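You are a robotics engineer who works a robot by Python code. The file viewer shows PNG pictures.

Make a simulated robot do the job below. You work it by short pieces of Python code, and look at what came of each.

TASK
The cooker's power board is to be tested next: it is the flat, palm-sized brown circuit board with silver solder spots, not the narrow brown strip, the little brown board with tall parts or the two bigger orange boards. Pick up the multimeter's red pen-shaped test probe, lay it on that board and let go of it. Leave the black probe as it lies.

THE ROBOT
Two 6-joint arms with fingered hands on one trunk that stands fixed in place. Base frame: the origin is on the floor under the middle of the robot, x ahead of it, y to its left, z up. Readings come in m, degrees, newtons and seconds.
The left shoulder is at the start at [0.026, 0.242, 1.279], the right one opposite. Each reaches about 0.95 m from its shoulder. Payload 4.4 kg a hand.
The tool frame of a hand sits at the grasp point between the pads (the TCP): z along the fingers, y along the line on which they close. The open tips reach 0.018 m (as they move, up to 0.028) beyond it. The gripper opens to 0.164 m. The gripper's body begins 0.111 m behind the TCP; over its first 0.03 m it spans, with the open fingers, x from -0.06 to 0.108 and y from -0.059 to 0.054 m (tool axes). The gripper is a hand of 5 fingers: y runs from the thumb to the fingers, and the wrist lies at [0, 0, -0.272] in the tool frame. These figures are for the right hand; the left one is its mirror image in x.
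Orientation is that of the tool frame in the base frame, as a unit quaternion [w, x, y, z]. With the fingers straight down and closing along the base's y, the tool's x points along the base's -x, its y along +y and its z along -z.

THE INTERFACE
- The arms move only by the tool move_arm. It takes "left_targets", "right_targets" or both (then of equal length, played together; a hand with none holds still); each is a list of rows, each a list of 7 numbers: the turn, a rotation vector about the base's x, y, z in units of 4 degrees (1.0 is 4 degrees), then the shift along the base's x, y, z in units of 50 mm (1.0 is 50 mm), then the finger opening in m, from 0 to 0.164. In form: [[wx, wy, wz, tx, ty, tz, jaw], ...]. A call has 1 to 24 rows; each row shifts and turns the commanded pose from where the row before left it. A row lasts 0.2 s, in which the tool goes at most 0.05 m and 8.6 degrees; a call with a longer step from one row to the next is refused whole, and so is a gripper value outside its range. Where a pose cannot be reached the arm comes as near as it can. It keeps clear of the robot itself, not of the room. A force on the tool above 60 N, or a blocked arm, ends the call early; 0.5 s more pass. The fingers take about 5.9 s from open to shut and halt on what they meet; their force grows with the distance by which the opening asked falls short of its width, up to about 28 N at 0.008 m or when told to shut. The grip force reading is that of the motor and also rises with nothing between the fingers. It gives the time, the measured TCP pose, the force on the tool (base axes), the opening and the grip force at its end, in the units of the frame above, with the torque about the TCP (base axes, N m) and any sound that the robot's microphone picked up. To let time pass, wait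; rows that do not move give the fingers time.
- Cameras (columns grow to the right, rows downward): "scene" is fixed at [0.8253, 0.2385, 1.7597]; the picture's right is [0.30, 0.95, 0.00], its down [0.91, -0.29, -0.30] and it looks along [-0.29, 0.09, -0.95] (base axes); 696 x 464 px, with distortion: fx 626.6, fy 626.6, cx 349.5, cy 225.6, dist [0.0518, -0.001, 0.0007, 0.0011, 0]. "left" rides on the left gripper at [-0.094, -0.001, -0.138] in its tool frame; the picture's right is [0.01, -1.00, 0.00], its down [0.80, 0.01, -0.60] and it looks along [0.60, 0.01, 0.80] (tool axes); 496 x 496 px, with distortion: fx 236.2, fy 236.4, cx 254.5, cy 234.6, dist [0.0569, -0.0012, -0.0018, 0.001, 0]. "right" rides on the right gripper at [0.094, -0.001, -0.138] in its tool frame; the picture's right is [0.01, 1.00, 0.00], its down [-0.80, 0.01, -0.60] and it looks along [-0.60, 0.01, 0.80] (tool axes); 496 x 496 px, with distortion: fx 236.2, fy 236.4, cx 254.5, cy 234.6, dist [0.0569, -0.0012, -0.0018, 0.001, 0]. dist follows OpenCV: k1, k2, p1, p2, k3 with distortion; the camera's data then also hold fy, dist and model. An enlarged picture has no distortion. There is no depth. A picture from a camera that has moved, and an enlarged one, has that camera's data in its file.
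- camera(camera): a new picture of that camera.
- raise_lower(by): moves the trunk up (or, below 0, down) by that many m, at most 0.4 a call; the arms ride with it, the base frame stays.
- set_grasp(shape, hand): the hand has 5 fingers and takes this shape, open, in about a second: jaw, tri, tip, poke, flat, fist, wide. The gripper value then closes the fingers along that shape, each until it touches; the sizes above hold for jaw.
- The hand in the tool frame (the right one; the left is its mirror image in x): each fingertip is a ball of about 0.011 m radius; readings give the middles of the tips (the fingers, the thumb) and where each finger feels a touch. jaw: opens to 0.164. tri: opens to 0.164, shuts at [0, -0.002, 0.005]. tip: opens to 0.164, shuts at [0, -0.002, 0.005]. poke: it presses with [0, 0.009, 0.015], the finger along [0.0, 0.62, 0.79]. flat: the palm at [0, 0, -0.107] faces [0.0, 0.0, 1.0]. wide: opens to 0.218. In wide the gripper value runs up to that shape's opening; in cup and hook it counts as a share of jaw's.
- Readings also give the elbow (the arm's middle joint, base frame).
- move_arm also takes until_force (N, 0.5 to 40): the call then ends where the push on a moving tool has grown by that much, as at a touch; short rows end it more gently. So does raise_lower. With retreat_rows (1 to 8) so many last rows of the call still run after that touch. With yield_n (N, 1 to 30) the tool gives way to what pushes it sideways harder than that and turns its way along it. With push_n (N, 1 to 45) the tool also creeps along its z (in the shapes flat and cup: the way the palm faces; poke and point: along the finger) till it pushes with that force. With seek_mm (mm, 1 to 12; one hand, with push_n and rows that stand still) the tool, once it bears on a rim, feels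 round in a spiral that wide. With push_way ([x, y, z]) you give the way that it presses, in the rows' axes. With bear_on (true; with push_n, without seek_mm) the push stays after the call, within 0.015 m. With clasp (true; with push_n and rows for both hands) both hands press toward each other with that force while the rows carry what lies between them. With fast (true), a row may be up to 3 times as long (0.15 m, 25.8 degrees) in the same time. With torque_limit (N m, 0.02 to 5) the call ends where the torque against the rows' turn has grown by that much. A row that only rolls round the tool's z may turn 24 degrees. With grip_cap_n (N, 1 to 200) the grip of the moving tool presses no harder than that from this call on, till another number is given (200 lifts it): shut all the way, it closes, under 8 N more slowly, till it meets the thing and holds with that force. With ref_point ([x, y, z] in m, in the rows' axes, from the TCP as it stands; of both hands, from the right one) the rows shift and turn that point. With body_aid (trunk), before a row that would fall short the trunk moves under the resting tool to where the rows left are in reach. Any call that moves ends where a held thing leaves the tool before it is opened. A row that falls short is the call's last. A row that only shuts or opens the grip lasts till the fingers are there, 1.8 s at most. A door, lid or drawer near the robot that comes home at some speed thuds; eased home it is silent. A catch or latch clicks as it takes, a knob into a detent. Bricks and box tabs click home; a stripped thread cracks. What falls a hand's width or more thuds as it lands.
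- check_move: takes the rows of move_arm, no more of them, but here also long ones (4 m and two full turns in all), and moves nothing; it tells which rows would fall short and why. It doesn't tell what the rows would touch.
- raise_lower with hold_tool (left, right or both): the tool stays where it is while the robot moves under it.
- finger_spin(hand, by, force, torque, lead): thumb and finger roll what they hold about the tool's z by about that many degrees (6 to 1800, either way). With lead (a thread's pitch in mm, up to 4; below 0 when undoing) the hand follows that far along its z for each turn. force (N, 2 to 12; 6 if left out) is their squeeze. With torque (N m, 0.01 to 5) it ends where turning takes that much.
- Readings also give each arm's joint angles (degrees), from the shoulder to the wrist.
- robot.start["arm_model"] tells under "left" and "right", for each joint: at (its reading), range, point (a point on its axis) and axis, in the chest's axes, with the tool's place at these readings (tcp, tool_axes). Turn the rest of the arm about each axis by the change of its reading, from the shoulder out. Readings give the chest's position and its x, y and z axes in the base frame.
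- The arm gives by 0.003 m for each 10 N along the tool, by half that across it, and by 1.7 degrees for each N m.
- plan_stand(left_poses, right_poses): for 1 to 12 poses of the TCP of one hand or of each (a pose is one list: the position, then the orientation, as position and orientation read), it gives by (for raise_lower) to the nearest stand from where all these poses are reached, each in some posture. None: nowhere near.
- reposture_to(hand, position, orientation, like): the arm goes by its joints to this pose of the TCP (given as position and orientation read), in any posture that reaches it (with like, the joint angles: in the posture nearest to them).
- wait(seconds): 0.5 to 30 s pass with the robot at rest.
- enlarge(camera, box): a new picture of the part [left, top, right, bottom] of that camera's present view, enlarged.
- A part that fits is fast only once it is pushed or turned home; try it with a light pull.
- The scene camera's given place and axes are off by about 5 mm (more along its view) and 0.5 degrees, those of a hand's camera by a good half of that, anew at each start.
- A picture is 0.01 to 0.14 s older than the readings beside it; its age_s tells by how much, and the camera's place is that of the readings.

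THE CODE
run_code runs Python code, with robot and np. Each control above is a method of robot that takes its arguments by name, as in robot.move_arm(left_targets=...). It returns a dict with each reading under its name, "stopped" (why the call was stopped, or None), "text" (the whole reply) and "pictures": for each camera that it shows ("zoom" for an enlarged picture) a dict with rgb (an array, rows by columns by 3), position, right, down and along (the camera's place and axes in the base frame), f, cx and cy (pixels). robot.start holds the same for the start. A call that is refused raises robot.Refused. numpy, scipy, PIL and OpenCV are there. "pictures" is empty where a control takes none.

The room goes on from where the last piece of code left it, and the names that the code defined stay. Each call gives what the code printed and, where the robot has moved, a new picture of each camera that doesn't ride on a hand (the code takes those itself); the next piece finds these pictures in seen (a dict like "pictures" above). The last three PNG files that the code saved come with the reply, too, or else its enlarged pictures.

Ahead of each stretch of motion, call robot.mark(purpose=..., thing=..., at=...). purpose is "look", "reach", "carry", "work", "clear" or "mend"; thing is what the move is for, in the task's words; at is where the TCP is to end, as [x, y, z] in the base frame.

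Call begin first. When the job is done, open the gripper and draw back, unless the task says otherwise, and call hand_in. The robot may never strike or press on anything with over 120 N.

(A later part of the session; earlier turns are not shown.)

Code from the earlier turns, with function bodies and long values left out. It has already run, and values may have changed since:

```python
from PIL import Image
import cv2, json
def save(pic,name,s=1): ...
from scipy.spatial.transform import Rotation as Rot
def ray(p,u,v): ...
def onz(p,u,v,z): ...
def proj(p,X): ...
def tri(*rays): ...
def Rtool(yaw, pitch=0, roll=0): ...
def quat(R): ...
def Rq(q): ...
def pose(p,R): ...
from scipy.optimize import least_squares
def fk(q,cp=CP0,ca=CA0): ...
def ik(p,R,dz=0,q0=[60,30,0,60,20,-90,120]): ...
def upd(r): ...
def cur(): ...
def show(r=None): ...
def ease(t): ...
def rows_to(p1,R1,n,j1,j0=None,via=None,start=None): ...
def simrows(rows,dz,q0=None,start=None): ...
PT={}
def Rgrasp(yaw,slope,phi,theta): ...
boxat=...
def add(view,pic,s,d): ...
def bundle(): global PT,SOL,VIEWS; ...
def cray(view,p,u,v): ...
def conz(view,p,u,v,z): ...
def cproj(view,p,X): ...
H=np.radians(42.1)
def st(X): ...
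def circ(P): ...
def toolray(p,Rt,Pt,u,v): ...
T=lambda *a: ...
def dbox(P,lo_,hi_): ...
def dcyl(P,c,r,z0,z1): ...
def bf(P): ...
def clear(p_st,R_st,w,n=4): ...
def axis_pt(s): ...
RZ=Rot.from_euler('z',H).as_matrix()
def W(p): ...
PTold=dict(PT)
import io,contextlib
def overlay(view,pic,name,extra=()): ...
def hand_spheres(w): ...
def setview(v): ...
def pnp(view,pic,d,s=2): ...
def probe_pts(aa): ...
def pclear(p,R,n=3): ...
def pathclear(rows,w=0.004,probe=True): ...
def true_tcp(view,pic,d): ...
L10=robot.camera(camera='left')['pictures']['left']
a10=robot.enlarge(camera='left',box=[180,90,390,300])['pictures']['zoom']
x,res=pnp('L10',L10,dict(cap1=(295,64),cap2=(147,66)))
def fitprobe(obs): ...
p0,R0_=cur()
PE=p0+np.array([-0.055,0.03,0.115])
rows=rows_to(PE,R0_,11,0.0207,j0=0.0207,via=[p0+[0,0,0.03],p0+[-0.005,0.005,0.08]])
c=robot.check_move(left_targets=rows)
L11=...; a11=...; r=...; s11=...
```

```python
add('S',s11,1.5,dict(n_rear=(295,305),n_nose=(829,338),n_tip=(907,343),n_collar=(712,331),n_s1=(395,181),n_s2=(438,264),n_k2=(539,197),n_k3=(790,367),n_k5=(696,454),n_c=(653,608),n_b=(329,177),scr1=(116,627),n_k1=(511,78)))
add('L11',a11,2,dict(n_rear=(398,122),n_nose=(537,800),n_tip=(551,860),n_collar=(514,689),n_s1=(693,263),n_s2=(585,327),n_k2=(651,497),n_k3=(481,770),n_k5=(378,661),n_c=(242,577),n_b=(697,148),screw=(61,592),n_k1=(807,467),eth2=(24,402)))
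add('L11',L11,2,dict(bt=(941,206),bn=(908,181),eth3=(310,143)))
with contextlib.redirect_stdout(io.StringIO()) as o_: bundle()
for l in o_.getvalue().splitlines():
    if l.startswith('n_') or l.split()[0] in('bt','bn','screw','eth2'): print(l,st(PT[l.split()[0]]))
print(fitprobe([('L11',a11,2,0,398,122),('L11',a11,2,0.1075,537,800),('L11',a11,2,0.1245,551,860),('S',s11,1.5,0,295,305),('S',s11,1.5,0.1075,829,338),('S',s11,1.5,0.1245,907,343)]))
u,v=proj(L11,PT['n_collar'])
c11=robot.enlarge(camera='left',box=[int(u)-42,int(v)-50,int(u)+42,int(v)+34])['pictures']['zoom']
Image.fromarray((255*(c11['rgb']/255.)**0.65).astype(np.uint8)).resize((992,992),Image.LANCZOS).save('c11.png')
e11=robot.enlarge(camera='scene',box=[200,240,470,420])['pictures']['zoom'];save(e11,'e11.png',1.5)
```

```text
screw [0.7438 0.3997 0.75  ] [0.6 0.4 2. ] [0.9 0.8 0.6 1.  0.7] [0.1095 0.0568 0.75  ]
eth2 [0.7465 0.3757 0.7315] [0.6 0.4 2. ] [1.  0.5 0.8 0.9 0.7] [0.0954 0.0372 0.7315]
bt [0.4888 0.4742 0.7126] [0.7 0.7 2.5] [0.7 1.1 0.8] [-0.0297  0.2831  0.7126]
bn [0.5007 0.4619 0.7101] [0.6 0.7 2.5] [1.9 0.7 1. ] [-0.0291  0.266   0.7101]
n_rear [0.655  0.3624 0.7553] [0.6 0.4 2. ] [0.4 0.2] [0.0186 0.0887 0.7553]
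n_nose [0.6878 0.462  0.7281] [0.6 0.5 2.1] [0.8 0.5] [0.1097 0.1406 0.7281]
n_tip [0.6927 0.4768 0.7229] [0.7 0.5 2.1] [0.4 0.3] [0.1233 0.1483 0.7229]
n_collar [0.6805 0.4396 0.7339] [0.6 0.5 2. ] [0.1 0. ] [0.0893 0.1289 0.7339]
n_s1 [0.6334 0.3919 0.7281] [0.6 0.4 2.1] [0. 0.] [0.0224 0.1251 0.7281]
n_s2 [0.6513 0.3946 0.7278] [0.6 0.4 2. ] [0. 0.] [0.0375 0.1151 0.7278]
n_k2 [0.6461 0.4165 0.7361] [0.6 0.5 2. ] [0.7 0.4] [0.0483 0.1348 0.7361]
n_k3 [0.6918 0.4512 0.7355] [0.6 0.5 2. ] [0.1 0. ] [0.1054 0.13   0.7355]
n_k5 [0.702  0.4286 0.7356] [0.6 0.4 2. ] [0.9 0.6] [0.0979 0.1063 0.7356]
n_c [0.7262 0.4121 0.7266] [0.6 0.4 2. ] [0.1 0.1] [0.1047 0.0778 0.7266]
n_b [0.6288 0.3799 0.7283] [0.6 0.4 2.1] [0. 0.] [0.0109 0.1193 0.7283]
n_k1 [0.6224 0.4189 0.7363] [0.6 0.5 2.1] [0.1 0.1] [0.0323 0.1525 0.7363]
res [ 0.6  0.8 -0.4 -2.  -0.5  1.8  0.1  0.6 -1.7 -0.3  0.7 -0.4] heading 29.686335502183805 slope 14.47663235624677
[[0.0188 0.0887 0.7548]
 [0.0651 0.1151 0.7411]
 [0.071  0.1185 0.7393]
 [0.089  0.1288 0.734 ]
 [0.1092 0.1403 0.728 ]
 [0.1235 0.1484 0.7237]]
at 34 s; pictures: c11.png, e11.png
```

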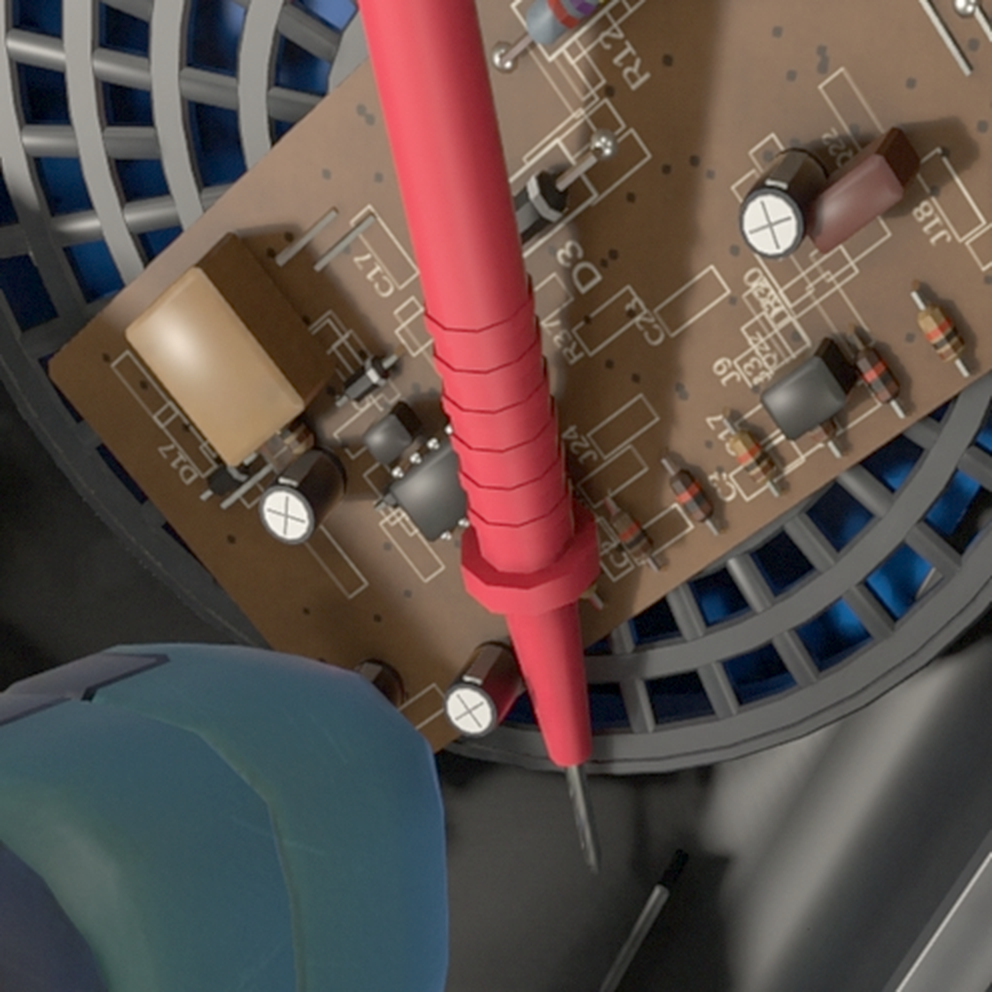

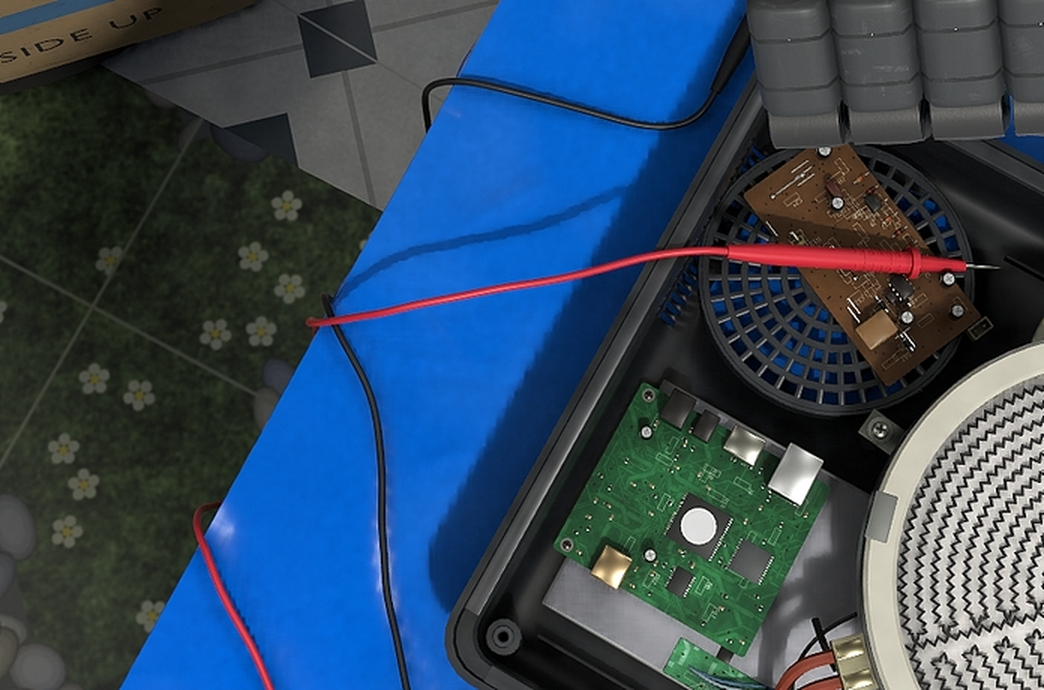

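```python
def warp(view,pic,z,s0=0.0,s1=0.14,t0=0.045,t1=0.18,res=0.0002):
    ss,tt_=np.meshgrid(np.arange(s0,s1,res),np.arange(t0,t1,res))
    X=np.array([PT['rear'][0],PT['rear'][1],0])+np.c_[ss.ravel(),tt_.ravel(),np.full(ss.size,z)]@RZ.T
    V=SOL[view];Y=Rot.from_rotvec(V[3:]).inv().apply(X-pic['position']-V[:3])
    Y=Y@np.linalg.inv(np.array([pic['right'],pic['down'],pic['along']]))
    u=pic['cx']+pic['f']*Y[:,0]/Y[:,2];v=pic['cy']+pic['f']*Y[:,1]/Y[:,2]
    return cv2.remap(pic['rgb'],u.reshape(ss.shape).astype('f4'),v.reshape(ss.shape).astype('f4'),cv2.INTER_LINEAR),ss,tt_
def hp_(im):
    g=np.log(im.astype('f4').mean(2)+15);return cv2.GaussianBlur(g,(0,0),1.2)-cv2.GaussianBlur(g,(0,0),7)
regs=dict(grille_near_nose=(0.090,0.152,0.008),grille_right=(0.06,0.07,0.014),board_far=(0.112,0.110,0.005),board_mid=(0.066,0.130,0.006),board_near=(0.03,0.130,0.009),board_c17=(0.076,0.098,0.006))
zs=np.arange(0.718,0.733,0.00025);sc={k:[] for k in regs}
for z in zs:
    A,ss,tt_=warp('S',s11,z);B,_,_=warp('L11',a11,z);A=hp_(A);B=hp_(B)
    for k,(s,t,r_) in regs.items():
        m=(ss-s)**2+(tt_-t)**2<r_**2;sc[k].append(np.corrcoef(A[m],B[m])[0,1])
for k in regs: print(k,zs[np.argmax(sc[k])].round(4),np.max(sc[k]).round(2))
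for z,n in ((0.7258,'w1.png'),(0.7281,'w2.png')):
    A,_,_=warp('S',s11,z,0.075,0.13,0.11,0.165,0.0001);B,_,_=warp('L11',c11,z,0.075,0.13,0.11,0.165,0.0001)
    im=np.hstack([A,B,(A//2+B//2)]);Image.fromarray((255*(im/255.)**0.6).astype(np.uint8)).save(n)
```

```text
grille_near_nose 0.7237 0.7
grille_right 0.724 0.57
board_far 0.727 0.32
board_mid 0.7275 0.81
board_near 0.7282 0.86
board_c17 0.7272 0.29
at 34 s; pictures: w1.png, w2.png
```

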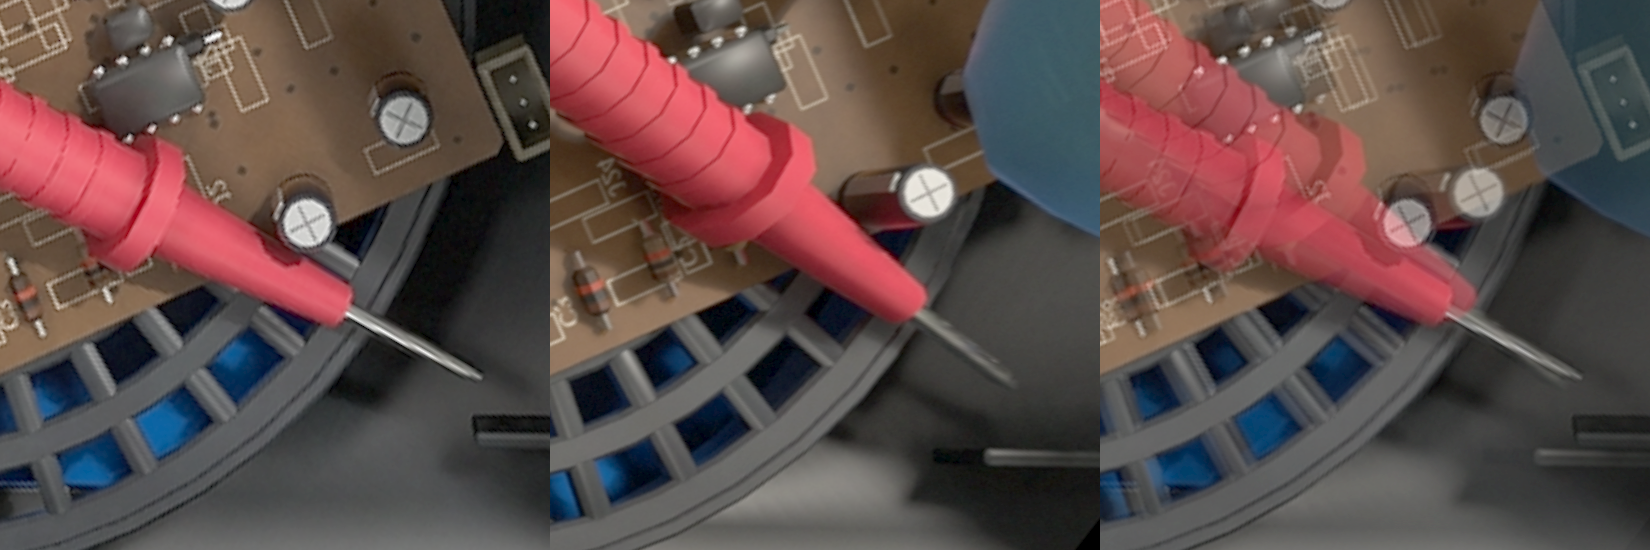

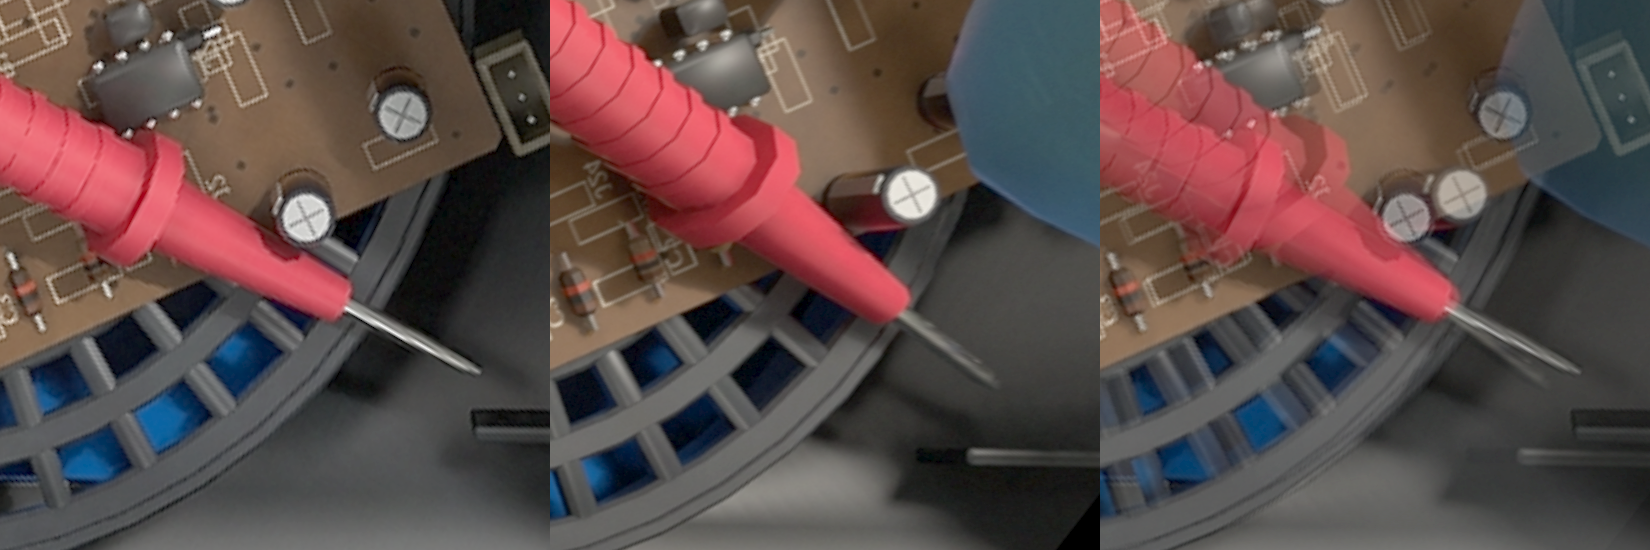

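```python
from scipy.ndimage import map_coordinates
from scipy.optimize import minimize
Z0=0.7272;res=0.0001;box=(0.06,0.135,0.095,0.17)
A,ss,tt_=warp('S',s11,Z0,*box,res);B,_,_=warp('L11',c11,Z0,*box,res)
Ah,Bh=hp_(A),hp_(B)
def shift(s,t,r_,g=(0,0)):
    m=(ss-s)**2+(tt_-t)**2<r_**2;yy,xx=np.nonzero(m)
    f=lambda d:-np.corrcoef(Ah[m],map_coordinates(Bh,[yy+d[1],xx+d[0]],order=1))[0,1]
    d0=min(((a+g[0],b+g[1]) for a in range(-10,11,2) for b in range(-10,11,2)),key=f)
    o=minimize(f,d0,method='Nelder-Mead',options=dict(initial_simplex=np.array([d0,np.add(d0,(1,0)),np.add(d0,(0,1))],float)));return o.x*0.1,-o.fun
cS=st(s11['position']+SOL['S'][:3]);cL=st(c11['position']+SOL['L11'][:3])
def par(p): return (p-cL[:2])/(cL[2]-Z0)-(p-cS[:2])/(cS[2]-Z0)
for n,(s,t,r_) in dict(rect=(0.0995,0.118,0.003),dots=(0.097,0.1215,0.002),J24=(0.077,0.129,0.004),C2=(0.066,0.126,0.004),R=(0.0795,0.139,0.0018),rect2=(0.106,0.114,0.003)).items():
    print(n,shift(s,t,r_),par(np.array([s,t])))
hd=np.radians(29.7);ua=np.array([np.cos(hd),np.sin(hd)]);un=np.array([-ua[1],ua[0]]);o2=np.array([0.0188,0.0887])
def edges(I,a):
    I=I.astype('f4');red=I[...,0]-(I[...,1]+I[...,2])*0.75
    q=np.arange(-0.014,0.012,0.00002);P=o2+a*ua+q[:,None]*un
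    v=map_coordinates(red,[(P[:,1]-box[2])/res,(P[:,0]-box[0])/res],order=1)
    th=(np.percentile(v,90)*0.4+np.percentile(v,15)*0.6);i=np.argmax(cv2.GaussianBlur(v[:,None],(0,0),40)[:,0]);l=i;h=i
    while l>0 and v[l]>th:l-=1
    while h<len(v)-1 and v[h]>th:h+=1
    return q[l],q[h]
planes=[]
for I,c,rng in ((A,cS,[0.058,0.062,0.066,0.07,0.074,0.088,0.091,0.094,0.103]),(B,cL,[0.064,0.068,0.072,0.076,0.080,0.092,0.095,0.098,0.104])):
    E=np.array([edges(I,a) for a in rng]);mid=E.mean(1);k=np.polyfit(rng,mid,1);print((np.diff(E,axis=1).ravel()*1000).round(1),((mid-np.polyval(k,rng))*1000).round(2))
    P=[np.r_[o2+a*ua+np.polyval(k,a)*un,Z0] for a in (0.06,0.1)];n=np.cross(P[0]-c,P[1]-c);planes.append((n,n@c))
for a in (0.0,0.060,0.0812,0.095,0.1045):
    print(a,np.linalg.solve(np.array([planes[0][0],planes[1][0],np.r_[ua,0]]),[planes[0][1],planes[1][1],a+o2@ua]))
print('collar dia',[np.diff(edges(A,a))[0] for a in (0.080,0.081,0.082)])
Image.fromarray((255*(np.hstack([A,B])/255.)**0.6).astype(np.uint8)).save('w3.png')
```

```text
rect (array([0.0564, 0.2949]), np.float64(0.8210618856974955)) [ 0.6405 -0.3439]
dots (array([-1.6553,  0.7358]), np.float64(0.27925389075959056)) [ 0.6329 -0.3333]
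J24 (array([0.1506, 0.1   ]), np.float64(0.6188433398804881)) [ 0.572  -0.3104]
C2 (array([0.2007, 0.0951]), np.float64(0.7428865070589421)) [ 0.5385 -0.3196]
R (array([0.1102, 0.1024]), np.float64(0.7391746721394983)) [ 0.5796 -0.28  ]
rect2 (array([0.0248, 0.3503]), np.float64(0.9465450682330548)) [ 0.6603 -0.3561]
[9.4 9.4 9.4 9.3 9.6 7.  6.6 5.8 4.9] [ 0.08  0.06 -0.05 -0.1  -0.09  0.05 -0.03  0.14 -0.06]
[10.5 10.5 10.1 10.4 10.4  7.1  6.7  6.   5. ] [ 0.17  0.07  0.   -0.13 -0.18 -0.12 -0.06  0.1   0.15]
0.0 [0.0188 0.0886 0.7546]
0.06 [0.0709 0.1184 0.7393]
0.0812 [0.0894 0.1289 0.7339]
0.095 [0.1013 0.1357 0.7304]
0.1045 [0.1096 0.1405 0.728 ]
collar dia [np.float64(0.014699999999999401), np.float64(0.013559999999999447), np.float64(0.013299999999999458)]
at 34 s; pictures: w3.png
```

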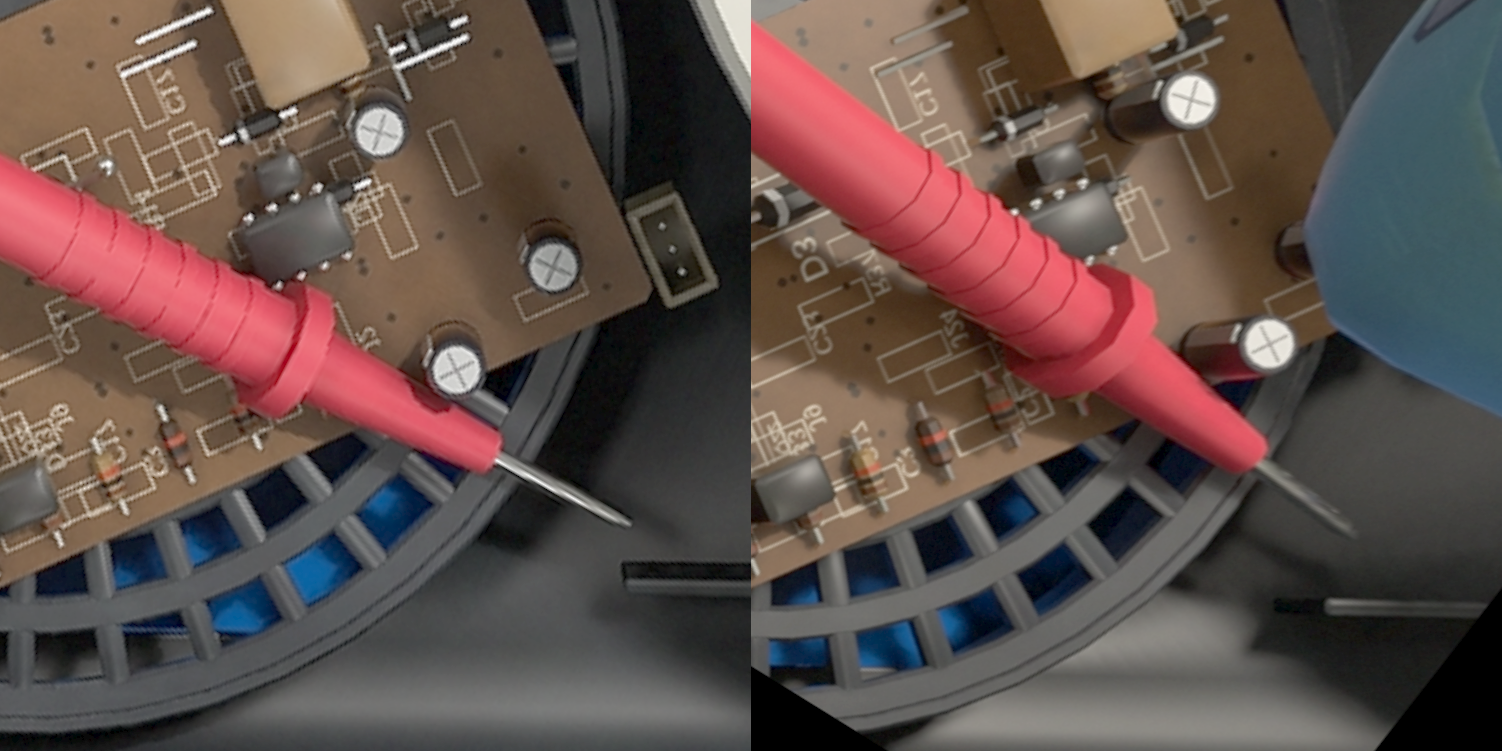

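```python
import matplotlib
```

```text
Traceback (most recent call last):
  File "code42", line 2, in <module>
    import matplotlib
ModuleNotFoundError: No module named 'matplotlib'
at 34 s; pictures: none, as the robot has not moved
```

```python
ims=[]
for z in (0.7235,0.7245,0.7255):
    A2,_,_=warp('S',s11,z,0.08,0.125,0.125,0.165,0.0001);B2,_,_=warp('L11',c11,z,0.08,0.125,0.125,0.165,0.0001)
    g=lambda I:np.clip((I[...,0].astype('f4')/np.percentile(I[250:,:200,0],90))**0.8*200,0,255).astype(np.uint8)
    ga,gb=g(A2),g(B2)
    ims.append(np.hstack([np.dstack([ga]*3),np.dstack([gb]*3),np.dstack([ga,gb,gb])]))
Image.fromarray(np.vstack(ims)).save('w4.png')
s12=robot.enlarge(camera='scene',box=[355,270,475,350])['pictures']['zoom']
print(np.abs(cv2.GaussianBlur(s12['rgb'].astype('f4')-s11['rgb'],(0,0),1.5)).max())
```

```text
1.6901762
at 34 s; pictures: w4.png
```

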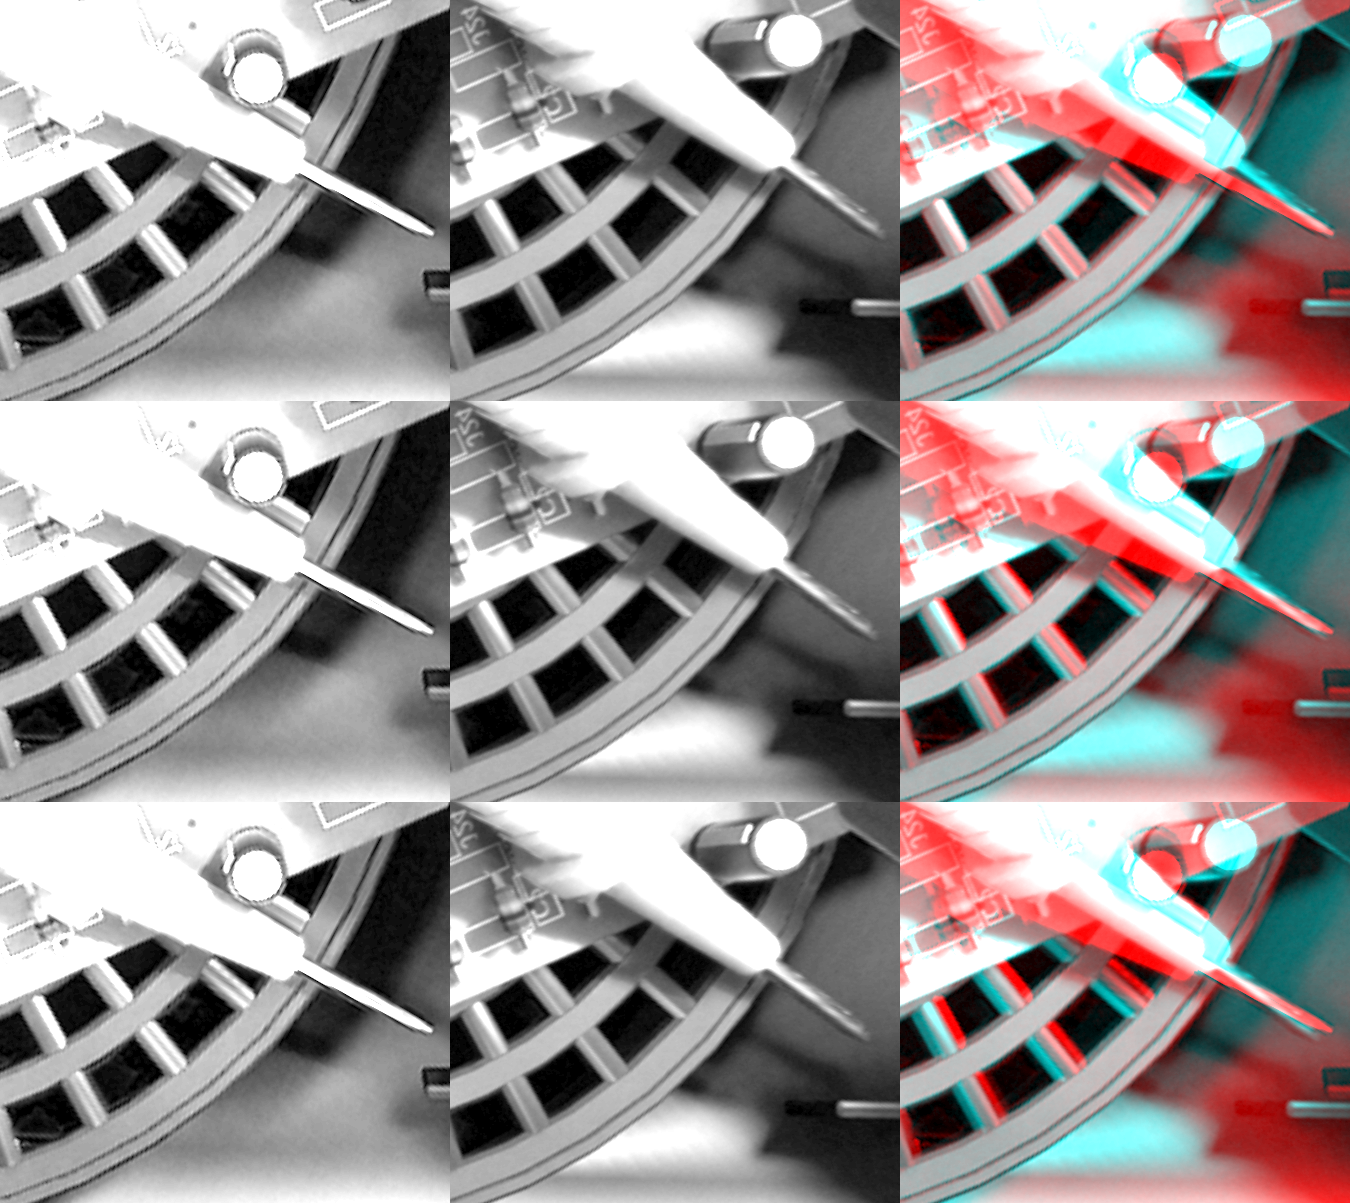

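```python
def crop(view,pic,X,h,k,name):
    u,v=cproj(view,pic,X);u0,v0=int(u)-h,int(v)-h
    im=pic['rgb'][v0:v0+2*h,u0:u0+2*h].astype('f4')
    im=cv2.resize(im,None,fx=k,fy=k,interpolation=cv2.INTER_CUBIC)
    im=np.clip(im/np.percentile(im[...,0],99),0,1)**0.9*255
    Image.fromarray(im.astype(np.uint8)).save(name);return u0,v0,k,im.astype(np.uint8)
cs=crop('S',s11,PT['n_collar'],40,12,'cs.png');cl=crop('L11',c11,PT['n_collar'],48,10,'cl.png');print(cs[:3],cl[:3])
```

```text
(434, 180, 12) (215, 233, 10)
at 34 s; pictures: cs.png, cl.png
```

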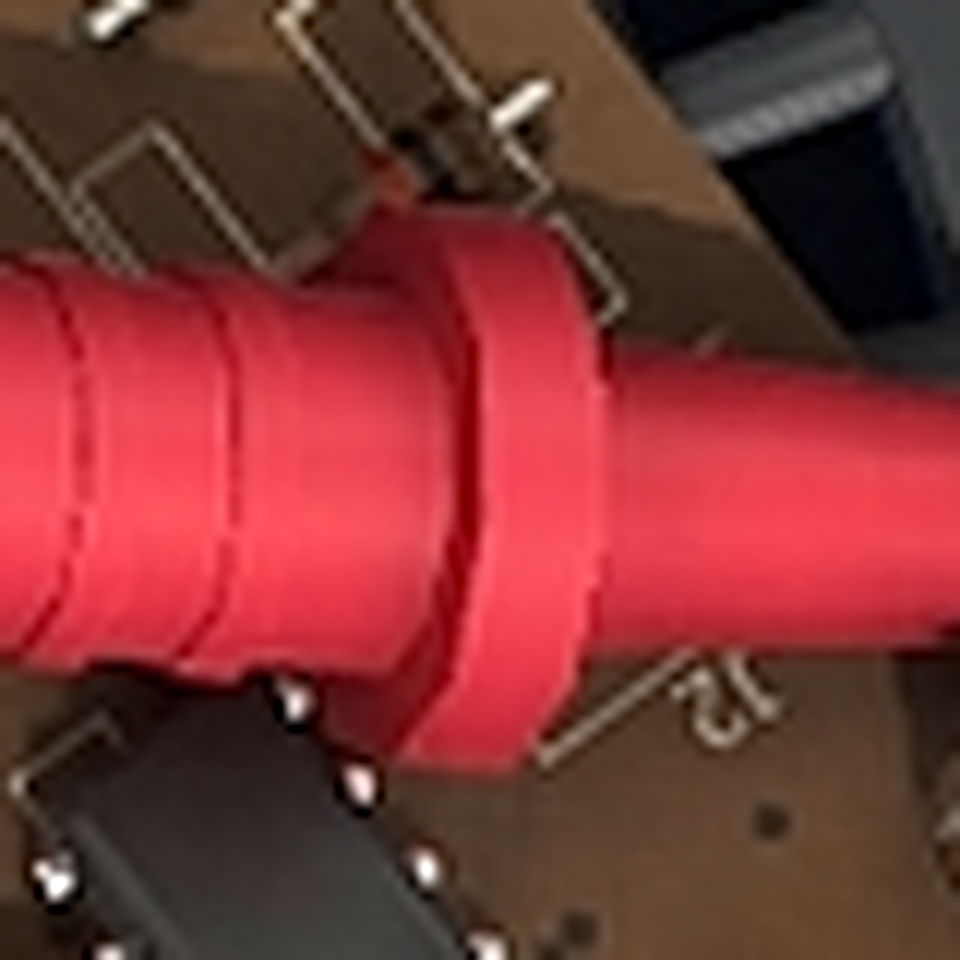

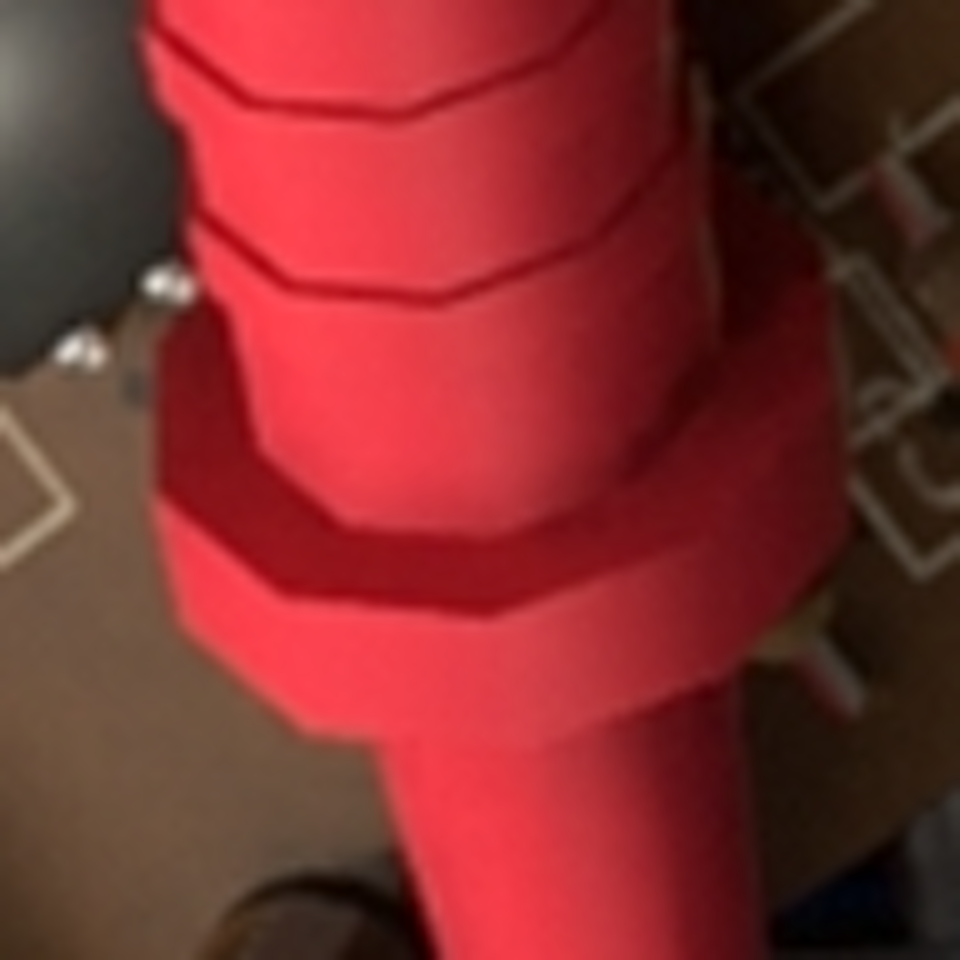

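```python
px=lambda c,u,v:np.array([c[0]+(u+.5)/c[2]-.5,c[1]+(v+.5)/c[2]-.5])
bp=[];dl=[]
for a,b in (((543,760),(72,502)),((624,302),(922,578)),((157,128),(742,92))):
    rS=cray('S',s11,*px(cs,*a));rL=cray('L11',c11,*px(cl,*b));X,e=tri(rS,rL);bp.append(X);print(np.round(st(X)*1000,2),np.array(e)*1000)
zb=np.mean([x[2] for x in bp])
rearL=[(160,345),(158,492),(282,596),(492,613),(700,535),(826,392)];frontL=[None,(182,625),(310,733),(522,752),(730,670),(852,527)]
hh=H+np.radians(29.7);sl=np.radians(14.4)
dA=np.array([np.cos(hh)*np.cos(sl),np.sin(hh)*np.cos(sl),-np.sin(sl)]);dN=np.array([-np.sin(hh),np.cos(hh),0]);dU=np.cross(dA,dN)
def vert(x,i,side):
    a=x[5]+i*2*np.pi/10;return x[:3]+side*x[4]*dA+x[3]*(np.sin(a)*dN+np.cos(a)*dU)
def f(x):
    o=[]
    for i,p in enumerate(rearL): o+=list(cproj('L11',c11,vert(x,i,-1))-px(cl,*p))
    for i,p in enumerate(frontL):
        if p:o+=list(cproj('L11',c11,vert(x,i,1))-px(cl,*p))
    Rr=np.array([cproj('S',s11,vert(x,i,-1)) for i in range(10)]);Ff=np.array([cproj('S',s11,vert(x,i,1)) for i in range(10)]);M=(Rr+Ff)/2
    o+=[M[:,1].min()-px(cs,460,208)[1],M[:,1].max()-px(cs,455,769)[1],Rr[:,0].max()-px(cs,482,450)[0],Ff[:,0].max()-px(cs,608,450)[0]]
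    return np.array(o)
s_=least_squares(f,np.r_[PT['n_collar'],0.007,0.0015,-1.6],x_scale=[1e-3]*5+[0.1]);x=s_.x
print(s_.fun.round(1));print('r',x[3]*1000,'half',x[4]*1000,'centre above board',(x[2]-zb)*1000)
print('gap round',(x[2]-zb-x[3]*np.cos(sl)-x[4]*np.sin(sl))*1000,'gap polygon',(min(vert(x,i,1)[2] for i in range(10))-zb)*1000)
```

```text
[ 93.08 122.64 736.6 ] [0.5958 0.5958]
[ 90.19 136.27 727.17] [0.1539 0.1539]
[ 77.78 130.91 737.71] [0.9208 0.9208]
[-0.7 -0.6 -0.4 -0.1  0.2  0.1  0.2  0.2  0.2  0.1 -0.   0.1  0.3 -0.
  0.4 -0.2 -0.  -0.3 -0.3  0.1 -0.2  0.1 -0.  -0.5  0.6  0.2]
r 6.733360646350706 half 1.5481053947259826 centre above board -0.10935456568583746
gap round -7.016172461481034 gap polygon -6.719118125197099
at 34 s; pictures: none, as the robot has not moved
```

```python
p0,R0_=cur()
PE=p0+np.array([-0.06,0.02,0.01])
rows=rows_to(PE,R0_,10,0.075,j0=0.02)
c=robot.check_move(left_targets=rows);print(c['text'][:200])
if c['text'].startswith('every'):
    robot.mark(purpose='clear',thing='red test probe',at=[float(x) for x in PE])
    r=upd(robot.move_arm(left_targets=rows));show(r)
s13=robot.enlarge(camera='scene',box=[355,270,475,350])['pictures']['zoom'];save(s13,'s13.png',1.5)
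L13=robot.camera(camera='left')['pictures']['left'];save(L13,'L13.png',2)
print('black tip expected at',proj(L13,PTold['bt']+[0.001,0.002,0.005])*2)
```

```text
every row is in reach
left fingertips at the last pose, as now bent (base frame): [[0.575, 0.424, 0.867], [0.583, 0.451, 0.873], [0.592, 0.477, 0.88], [0.6, 0.504, 0.886], [0.546, 0.48, 0.864]]
stopped None
time 36.9
left_position [0.5658, 0.4706, 0.875]
left_orientation [0.068, 0.801, 0.564, 0.189]
left_wrist_force [0.2, 1.0, 0.5]
left_ft_torque [0.02, -0.01, 0.03]
left_grip_width 0.0731
left_grasp_force 0.2
left_fingertips [[-0.0434, 0.0482, 0.0059], [-0.0138, 0.0481, 0.0061], [0.0144, 0.0476, 0.006], [0.0428, 0.048, 0.0053], [0.0003, -0.0506, 0.0031]]
left_joint angles [27.9, 63.7, 0.0, 107.8, 57.1, -100.3, 1.8]
chest position [0.0284, 0.0021, 1.1068]
black tip expected at [773.6879 197.2892]
at 37 s; pictures: scene, s13.png, L13.png
```

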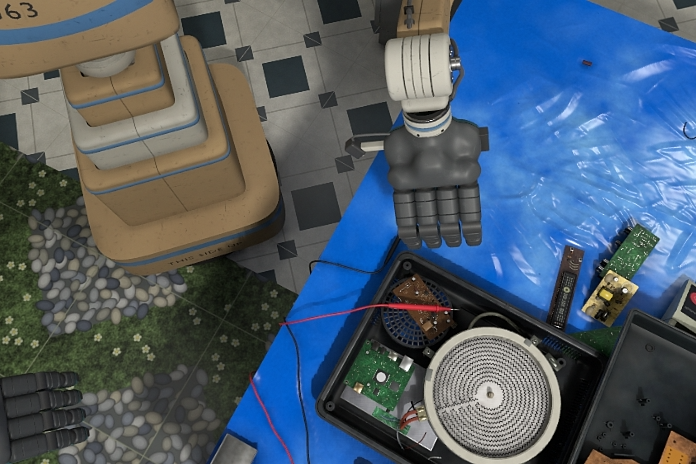

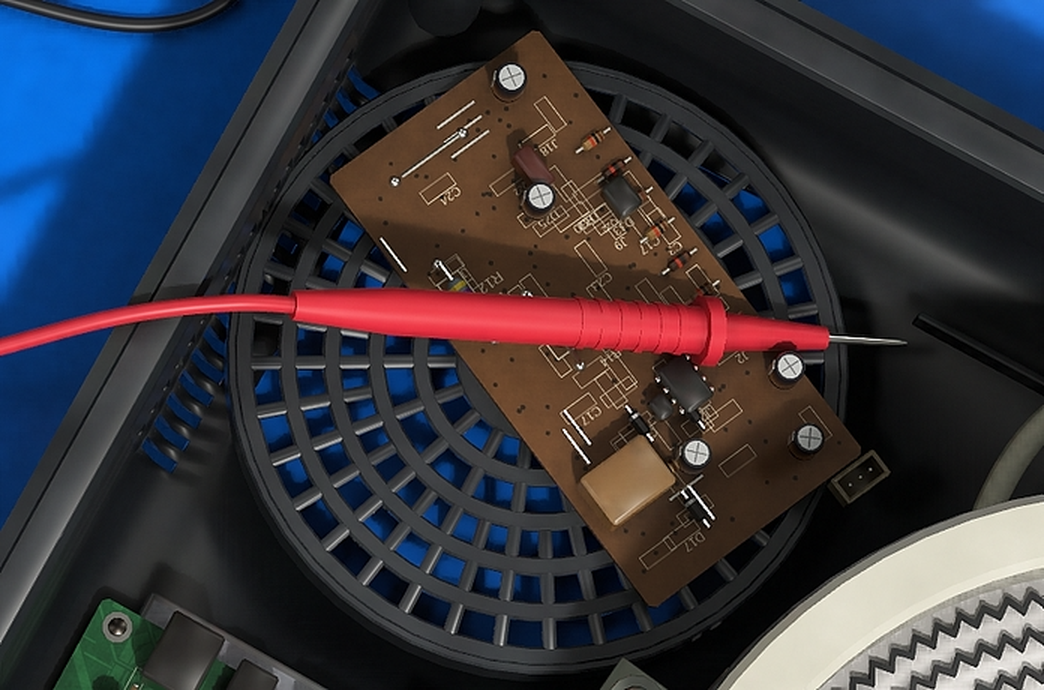

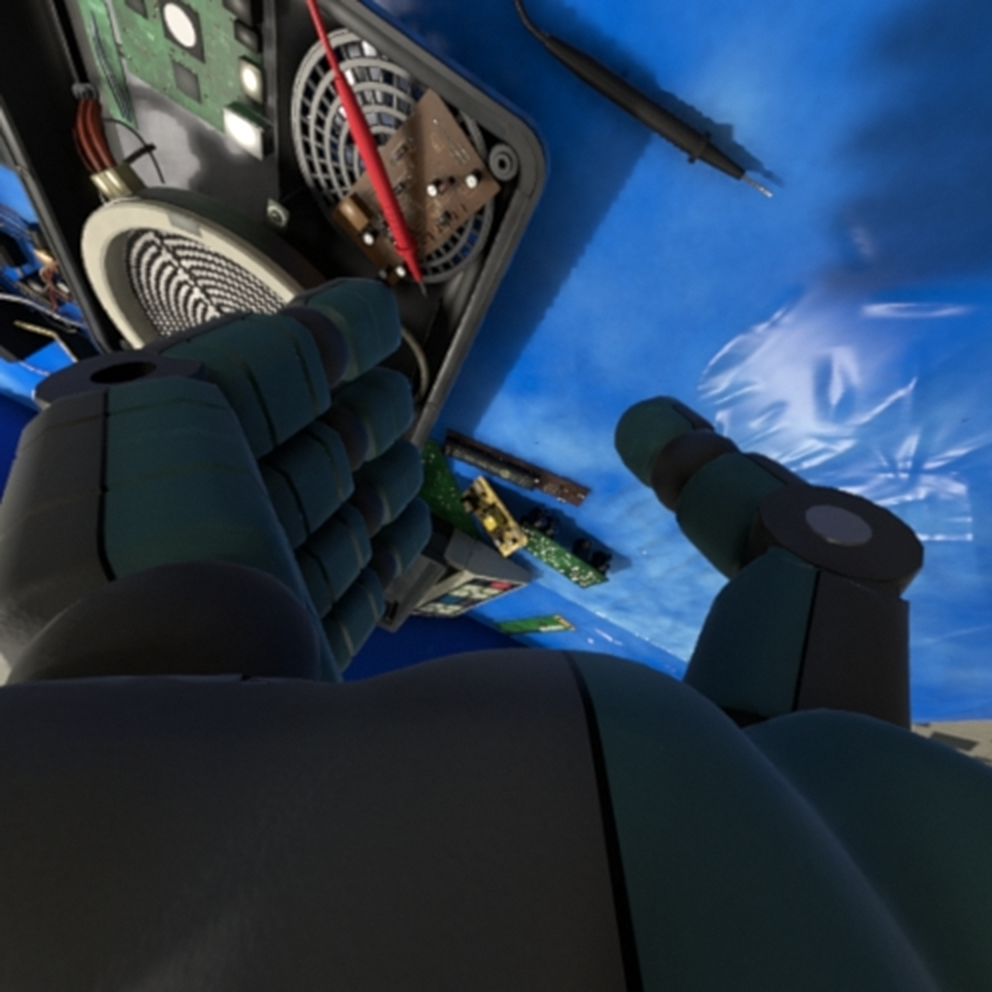

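Request:
hand_in()

```text
Handed in.
```

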